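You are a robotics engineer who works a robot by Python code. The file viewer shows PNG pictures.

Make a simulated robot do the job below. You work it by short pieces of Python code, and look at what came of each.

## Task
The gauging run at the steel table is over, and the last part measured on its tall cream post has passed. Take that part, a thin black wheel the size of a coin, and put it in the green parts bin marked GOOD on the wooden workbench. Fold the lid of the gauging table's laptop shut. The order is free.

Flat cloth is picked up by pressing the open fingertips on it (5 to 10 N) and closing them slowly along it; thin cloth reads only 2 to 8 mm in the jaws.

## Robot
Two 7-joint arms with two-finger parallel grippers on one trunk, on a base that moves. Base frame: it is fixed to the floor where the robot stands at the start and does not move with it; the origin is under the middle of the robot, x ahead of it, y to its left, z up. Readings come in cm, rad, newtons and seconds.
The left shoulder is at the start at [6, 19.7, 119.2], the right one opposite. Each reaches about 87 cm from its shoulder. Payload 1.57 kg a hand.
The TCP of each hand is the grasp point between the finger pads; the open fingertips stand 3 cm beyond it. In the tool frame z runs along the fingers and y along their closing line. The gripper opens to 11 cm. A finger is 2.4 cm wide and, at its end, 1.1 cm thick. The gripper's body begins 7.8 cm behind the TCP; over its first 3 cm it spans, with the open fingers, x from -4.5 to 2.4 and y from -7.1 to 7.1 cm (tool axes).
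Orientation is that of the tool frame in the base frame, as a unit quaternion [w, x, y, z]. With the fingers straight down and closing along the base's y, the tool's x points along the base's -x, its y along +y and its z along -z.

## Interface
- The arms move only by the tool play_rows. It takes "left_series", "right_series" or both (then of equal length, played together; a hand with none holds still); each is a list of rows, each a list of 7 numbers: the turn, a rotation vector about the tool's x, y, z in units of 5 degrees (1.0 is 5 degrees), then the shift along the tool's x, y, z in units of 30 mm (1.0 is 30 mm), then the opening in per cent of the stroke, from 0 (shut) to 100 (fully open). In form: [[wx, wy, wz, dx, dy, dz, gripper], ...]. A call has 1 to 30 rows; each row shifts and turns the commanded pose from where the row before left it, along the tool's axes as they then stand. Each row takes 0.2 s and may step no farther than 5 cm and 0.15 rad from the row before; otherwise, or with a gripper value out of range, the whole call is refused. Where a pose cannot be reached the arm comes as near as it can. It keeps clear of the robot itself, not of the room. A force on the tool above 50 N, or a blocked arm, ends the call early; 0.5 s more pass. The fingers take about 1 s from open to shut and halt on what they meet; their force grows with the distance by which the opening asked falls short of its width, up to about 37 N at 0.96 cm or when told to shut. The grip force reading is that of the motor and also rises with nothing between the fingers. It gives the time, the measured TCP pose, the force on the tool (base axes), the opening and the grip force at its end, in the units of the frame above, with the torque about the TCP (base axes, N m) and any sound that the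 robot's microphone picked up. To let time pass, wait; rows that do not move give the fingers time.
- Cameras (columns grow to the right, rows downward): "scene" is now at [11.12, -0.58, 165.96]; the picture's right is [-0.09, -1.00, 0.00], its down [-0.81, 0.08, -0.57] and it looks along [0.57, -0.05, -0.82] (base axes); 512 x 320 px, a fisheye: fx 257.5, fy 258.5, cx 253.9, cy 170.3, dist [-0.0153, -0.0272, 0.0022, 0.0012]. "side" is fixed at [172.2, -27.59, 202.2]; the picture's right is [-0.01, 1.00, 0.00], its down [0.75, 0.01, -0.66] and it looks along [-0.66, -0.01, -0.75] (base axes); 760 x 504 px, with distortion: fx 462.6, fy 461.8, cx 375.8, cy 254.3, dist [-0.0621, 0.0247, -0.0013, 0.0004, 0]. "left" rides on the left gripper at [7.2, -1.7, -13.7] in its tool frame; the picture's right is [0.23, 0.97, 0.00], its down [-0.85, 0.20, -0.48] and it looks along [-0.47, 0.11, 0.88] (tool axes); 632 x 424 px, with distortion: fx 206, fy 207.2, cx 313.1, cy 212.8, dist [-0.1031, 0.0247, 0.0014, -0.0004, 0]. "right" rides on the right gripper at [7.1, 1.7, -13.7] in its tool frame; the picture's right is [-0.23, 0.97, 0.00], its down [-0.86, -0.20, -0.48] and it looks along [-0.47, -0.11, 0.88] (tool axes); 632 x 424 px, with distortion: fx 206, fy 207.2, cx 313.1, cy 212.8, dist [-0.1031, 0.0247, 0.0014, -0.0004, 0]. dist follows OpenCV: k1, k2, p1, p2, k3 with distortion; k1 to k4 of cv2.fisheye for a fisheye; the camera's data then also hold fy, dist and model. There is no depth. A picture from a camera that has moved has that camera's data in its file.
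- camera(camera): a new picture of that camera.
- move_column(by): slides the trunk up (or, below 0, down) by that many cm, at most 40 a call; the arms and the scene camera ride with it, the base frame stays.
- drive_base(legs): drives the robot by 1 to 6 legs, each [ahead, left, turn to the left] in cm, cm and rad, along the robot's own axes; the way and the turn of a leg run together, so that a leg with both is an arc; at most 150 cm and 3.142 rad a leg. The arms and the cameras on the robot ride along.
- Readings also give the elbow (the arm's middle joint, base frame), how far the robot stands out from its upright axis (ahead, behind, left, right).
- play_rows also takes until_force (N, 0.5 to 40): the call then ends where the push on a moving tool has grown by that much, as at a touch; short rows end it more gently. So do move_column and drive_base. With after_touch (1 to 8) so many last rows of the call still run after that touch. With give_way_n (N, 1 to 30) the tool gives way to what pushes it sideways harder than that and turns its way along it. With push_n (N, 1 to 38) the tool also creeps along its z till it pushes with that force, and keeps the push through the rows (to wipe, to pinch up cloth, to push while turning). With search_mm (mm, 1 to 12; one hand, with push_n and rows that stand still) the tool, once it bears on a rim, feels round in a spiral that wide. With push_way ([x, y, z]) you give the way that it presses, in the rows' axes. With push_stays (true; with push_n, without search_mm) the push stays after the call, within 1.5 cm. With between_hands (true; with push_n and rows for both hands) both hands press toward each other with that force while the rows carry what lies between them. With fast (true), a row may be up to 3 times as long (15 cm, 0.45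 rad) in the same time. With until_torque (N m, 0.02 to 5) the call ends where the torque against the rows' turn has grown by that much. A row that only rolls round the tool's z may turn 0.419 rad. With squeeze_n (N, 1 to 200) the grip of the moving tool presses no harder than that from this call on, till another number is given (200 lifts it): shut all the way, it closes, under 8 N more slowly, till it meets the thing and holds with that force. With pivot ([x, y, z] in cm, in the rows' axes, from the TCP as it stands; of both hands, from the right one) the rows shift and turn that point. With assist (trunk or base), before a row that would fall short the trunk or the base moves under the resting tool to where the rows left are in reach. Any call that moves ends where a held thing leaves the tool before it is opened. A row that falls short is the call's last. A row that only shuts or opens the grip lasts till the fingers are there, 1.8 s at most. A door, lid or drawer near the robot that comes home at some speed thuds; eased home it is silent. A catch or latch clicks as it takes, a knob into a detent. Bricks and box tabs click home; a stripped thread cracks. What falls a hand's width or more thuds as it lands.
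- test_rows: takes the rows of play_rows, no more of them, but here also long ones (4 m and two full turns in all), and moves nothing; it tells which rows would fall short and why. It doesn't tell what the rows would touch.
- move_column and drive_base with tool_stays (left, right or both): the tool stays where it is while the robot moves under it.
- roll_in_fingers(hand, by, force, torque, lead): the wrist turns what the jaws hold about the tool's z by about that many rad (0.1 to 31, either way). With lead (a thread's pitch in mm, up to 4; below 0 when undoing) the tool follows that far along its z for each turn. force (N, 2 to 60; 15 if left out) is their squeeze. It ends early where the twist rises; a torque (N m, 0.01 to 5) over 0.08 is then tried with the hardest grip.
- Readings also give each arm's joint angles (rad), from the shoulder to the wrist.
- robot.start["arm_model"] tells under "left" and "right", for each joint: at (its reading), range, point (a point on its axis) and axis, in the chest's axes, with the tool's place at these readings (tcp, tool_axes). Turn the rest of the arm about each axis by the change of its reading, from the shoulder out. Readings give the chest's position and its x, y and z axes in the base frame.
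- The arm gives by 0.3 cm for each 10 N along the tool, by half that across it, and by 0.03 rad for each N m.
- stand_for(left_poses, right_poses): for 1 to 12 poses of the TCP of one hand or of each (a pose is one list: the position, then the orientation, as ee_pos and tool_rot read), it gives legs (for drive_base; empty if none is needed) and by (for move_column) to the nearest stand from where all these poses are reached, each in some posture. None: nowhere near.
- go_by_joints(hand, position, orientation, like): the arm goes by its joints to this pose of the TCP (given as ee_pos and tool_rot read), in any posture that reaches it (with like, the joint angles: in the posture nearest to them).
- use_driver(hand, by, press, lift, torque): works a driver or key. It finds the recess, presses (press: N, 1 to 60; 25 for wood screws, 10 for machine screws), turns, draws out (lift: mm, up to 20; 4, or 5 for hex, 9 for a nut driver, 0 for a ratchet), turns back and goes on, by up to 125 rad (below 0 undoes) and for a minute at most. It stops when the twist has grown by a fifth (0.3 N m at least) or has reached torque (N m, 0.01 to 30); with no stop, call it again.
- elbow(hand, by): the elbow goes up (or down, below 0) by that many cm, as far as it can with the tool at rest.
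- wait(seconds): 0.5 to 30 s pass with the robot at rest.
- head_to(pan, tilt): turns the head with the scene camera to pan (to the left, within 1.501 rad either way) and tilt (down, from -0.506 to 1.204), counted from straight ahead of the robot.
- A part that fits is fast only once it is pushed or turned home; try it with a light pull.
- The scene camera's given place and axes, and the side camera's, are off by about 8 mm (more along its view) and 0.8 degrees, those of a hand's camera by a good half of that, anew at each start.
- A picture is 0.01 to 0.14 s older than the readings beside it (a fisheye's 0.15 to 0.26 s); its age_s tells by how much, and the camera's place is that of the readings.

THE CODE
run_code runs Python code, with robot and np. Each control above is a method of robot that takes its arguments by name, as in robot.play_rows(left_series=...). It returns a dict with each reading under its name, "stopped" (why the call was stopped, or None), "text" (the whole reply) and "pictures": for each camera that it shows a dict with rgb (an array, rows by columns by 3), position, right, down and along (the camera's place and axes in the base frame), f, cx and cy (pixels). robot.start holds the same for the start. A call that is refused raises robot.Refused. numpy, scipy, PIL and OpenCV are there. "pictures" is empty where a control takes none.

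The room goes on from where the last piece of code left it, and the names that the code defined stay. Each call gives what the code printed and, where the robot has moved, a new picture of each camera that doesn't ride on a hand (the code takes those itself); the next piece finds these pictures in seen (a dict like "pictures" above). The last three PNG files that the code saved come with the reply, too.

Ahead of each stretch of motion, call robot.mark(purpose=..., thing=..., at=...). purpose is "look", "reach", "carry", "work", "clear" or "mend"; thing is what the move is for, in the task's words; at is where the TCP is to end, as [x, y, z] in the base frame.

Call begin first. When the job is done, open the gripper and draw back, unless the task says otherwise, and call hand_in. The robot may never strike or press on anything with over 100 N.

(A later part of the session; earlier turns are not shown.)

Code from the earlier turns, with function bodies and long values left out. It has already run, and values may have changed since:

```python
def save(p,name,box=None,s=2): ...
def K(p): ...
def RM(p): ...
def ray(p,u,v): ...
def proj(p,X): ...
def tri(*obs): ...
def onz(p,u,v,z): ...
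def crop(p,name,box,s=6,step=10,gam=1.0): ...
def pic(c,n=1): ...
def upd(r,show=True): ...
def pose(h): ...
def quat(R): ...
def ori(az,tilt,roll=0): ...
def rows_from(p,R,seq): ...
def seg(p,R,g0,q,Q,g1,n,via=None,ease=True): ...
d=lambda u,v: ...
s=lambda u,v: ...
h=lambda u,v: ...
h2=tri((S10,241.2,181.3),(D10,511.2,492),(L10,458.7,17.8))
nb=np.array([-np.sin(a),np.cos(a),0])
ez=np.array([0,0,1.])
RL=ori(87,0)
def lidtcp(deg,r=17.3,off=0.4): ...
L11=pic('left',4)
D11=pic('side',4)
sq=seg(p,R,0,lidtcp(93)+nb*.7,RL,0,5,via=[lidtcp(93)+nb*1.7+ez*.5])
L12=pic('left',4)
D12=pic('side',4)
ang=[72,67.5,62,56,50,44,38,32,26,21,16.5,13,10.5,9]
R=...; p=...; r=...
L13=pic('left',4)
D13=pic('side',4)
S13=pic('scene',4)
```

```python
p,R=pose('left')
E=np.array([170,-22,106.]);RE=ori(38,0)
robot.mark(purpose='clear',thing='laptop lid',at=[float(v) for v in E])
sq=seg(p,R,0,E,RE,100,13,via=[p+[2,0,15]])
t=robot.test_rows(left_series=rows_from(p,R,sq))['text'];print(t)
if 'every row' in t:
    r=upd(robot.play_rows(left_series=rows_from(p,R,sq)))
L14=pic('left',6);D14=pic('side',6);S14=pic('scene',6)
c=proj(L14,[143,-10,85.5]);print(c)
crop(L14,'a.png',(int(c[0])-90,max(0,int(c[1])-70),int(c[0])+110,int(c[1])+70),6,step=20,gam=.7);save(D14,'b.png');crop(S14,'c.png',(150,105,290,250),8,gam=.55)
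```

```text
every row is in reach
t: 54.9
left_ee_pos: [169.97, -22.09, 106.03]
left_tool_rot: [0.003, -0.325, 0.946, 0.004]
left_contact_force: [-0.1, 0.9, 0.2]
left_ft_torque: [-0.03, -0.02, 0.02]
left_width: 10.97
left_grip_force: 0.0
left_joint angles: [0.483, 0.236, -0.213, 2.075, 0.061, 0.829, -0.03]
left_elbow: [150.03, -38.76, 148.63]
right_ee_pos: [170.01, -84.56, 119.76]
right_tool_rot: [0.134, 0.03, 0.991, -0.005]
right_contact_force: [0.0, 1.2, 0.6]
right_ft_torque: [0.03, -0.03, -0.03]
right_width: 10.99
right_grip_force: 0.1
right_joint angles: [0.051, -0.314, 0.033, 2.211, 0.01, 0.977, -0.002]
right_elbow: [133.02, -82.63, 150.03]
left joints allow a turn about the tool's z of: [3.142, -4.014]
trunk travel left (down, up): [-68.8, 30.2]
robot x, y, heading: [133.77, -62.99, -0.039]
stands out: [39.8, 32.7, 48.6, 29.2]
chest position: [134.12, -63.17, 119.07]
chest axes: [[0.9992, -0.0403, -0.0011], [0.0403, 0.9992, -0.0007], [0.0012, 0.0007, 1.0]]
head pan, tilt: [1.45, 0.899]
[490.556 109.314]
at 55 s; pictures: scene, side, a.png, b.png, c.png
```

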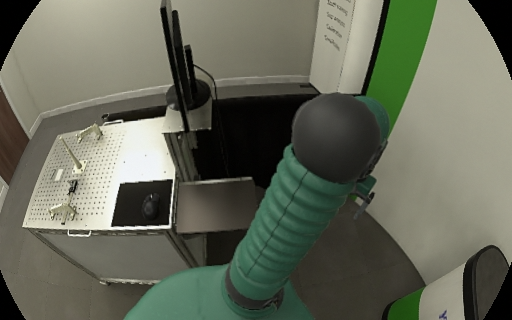

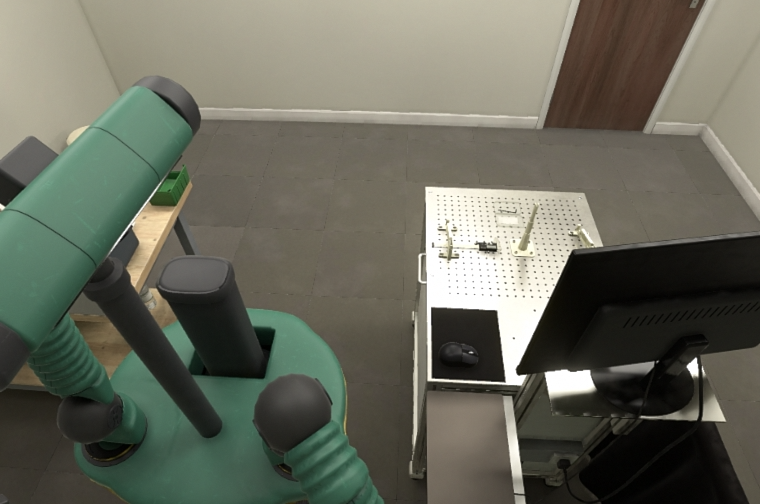

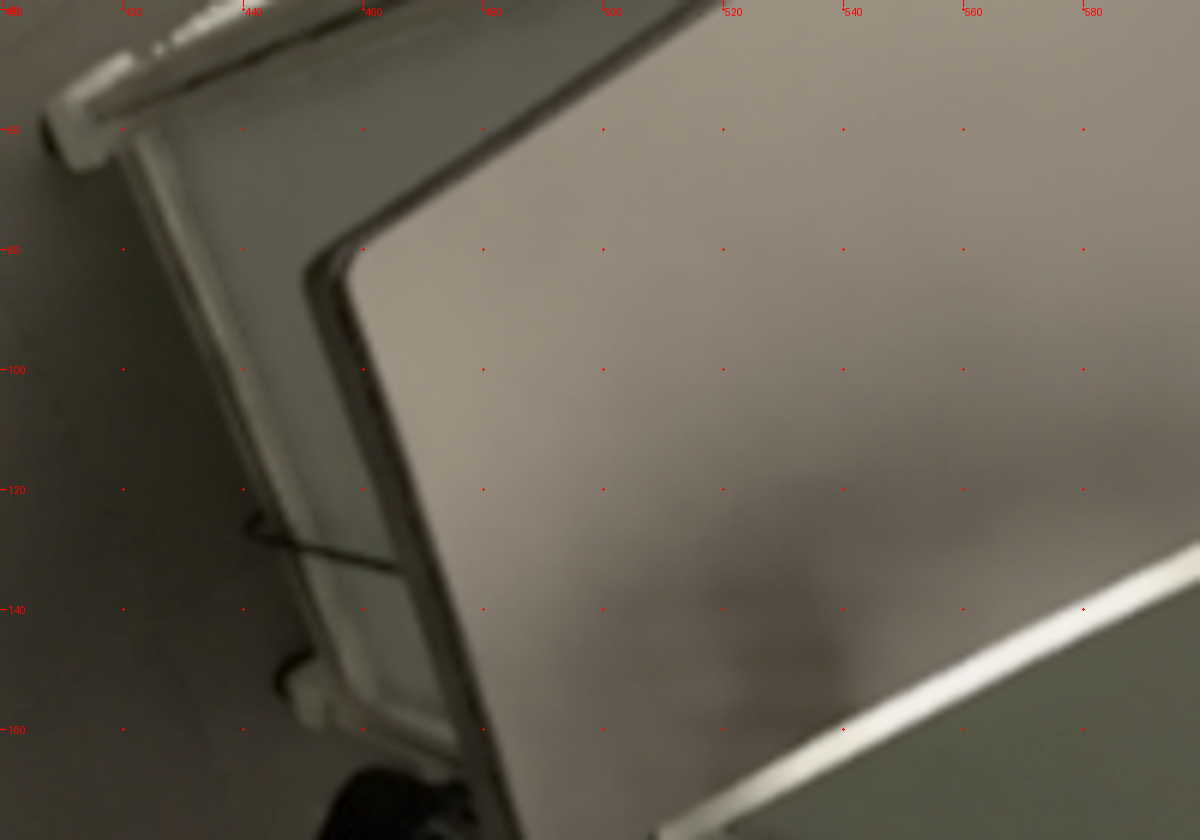

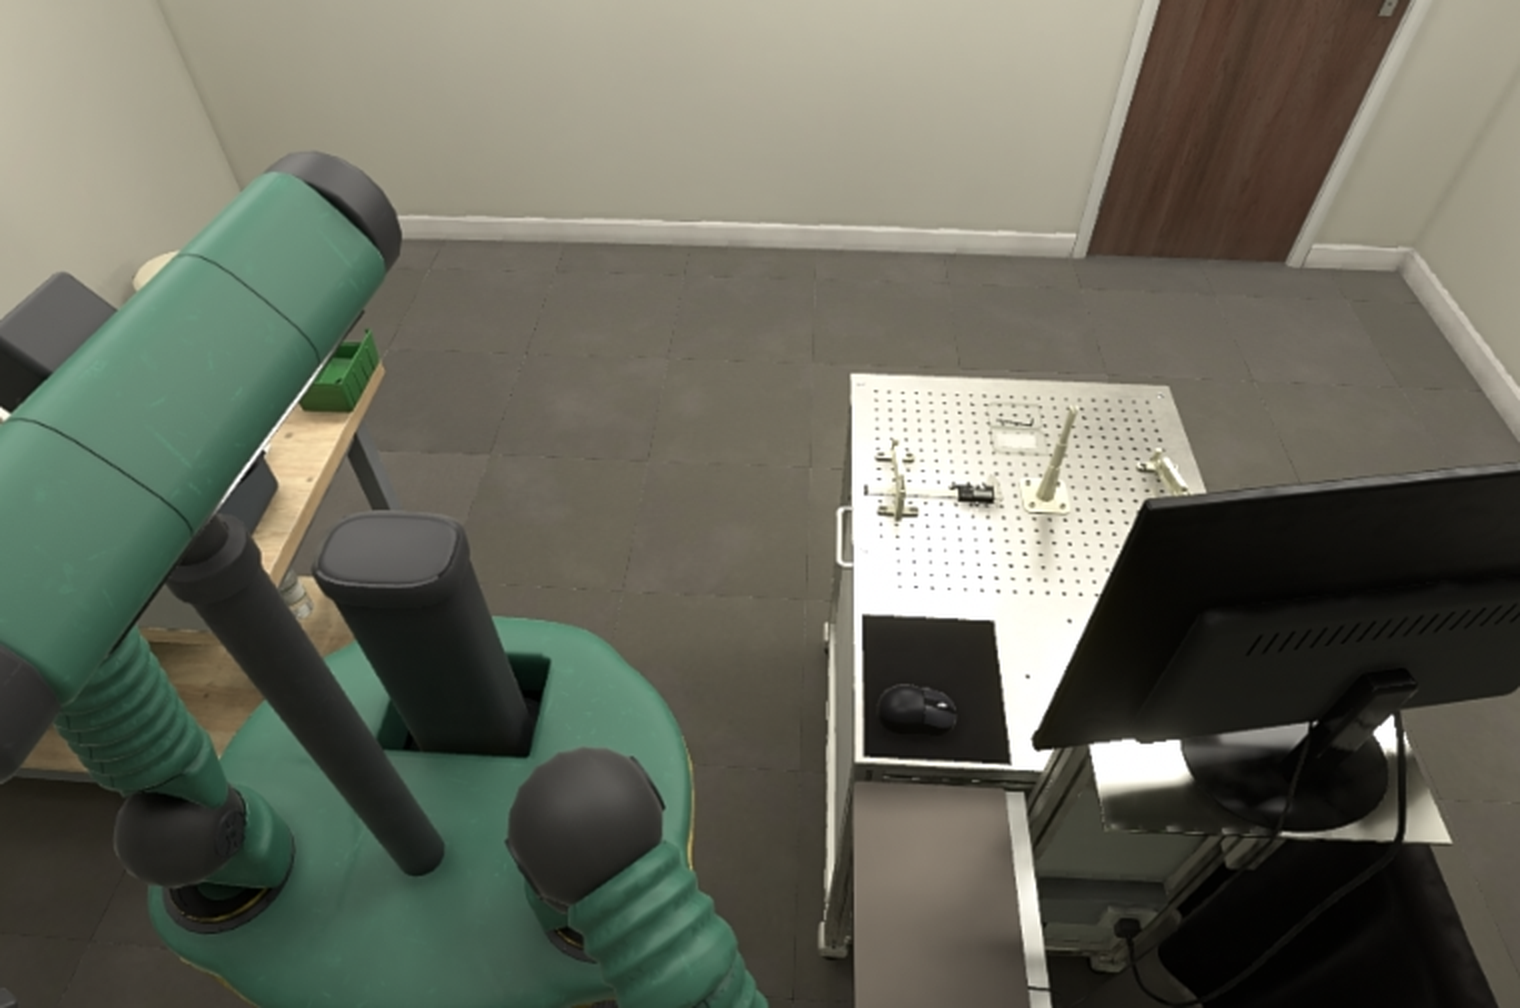

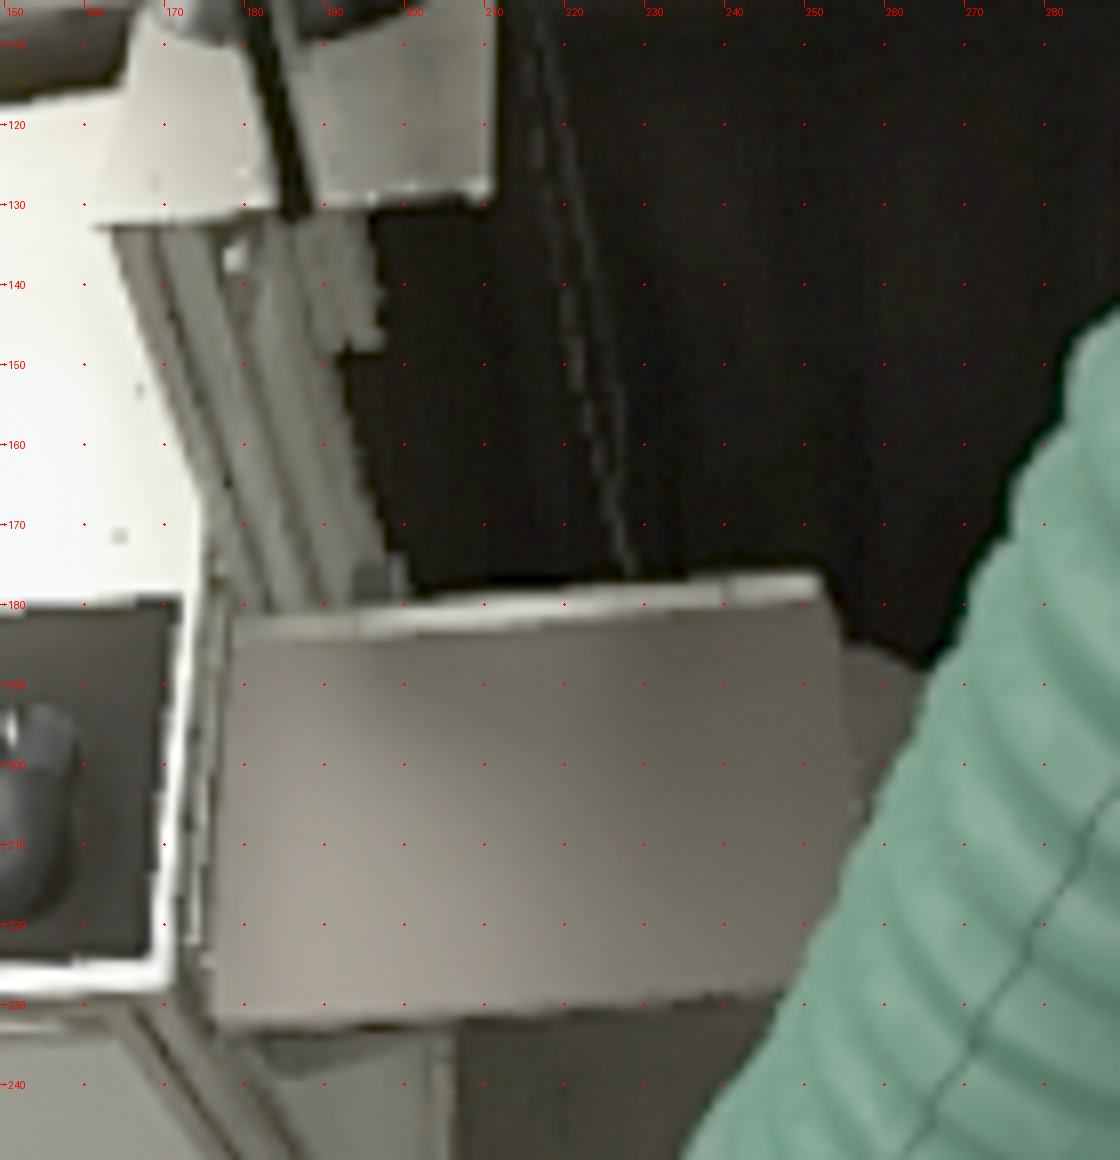

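Request:
hand_in()

```text
Handed in.
```

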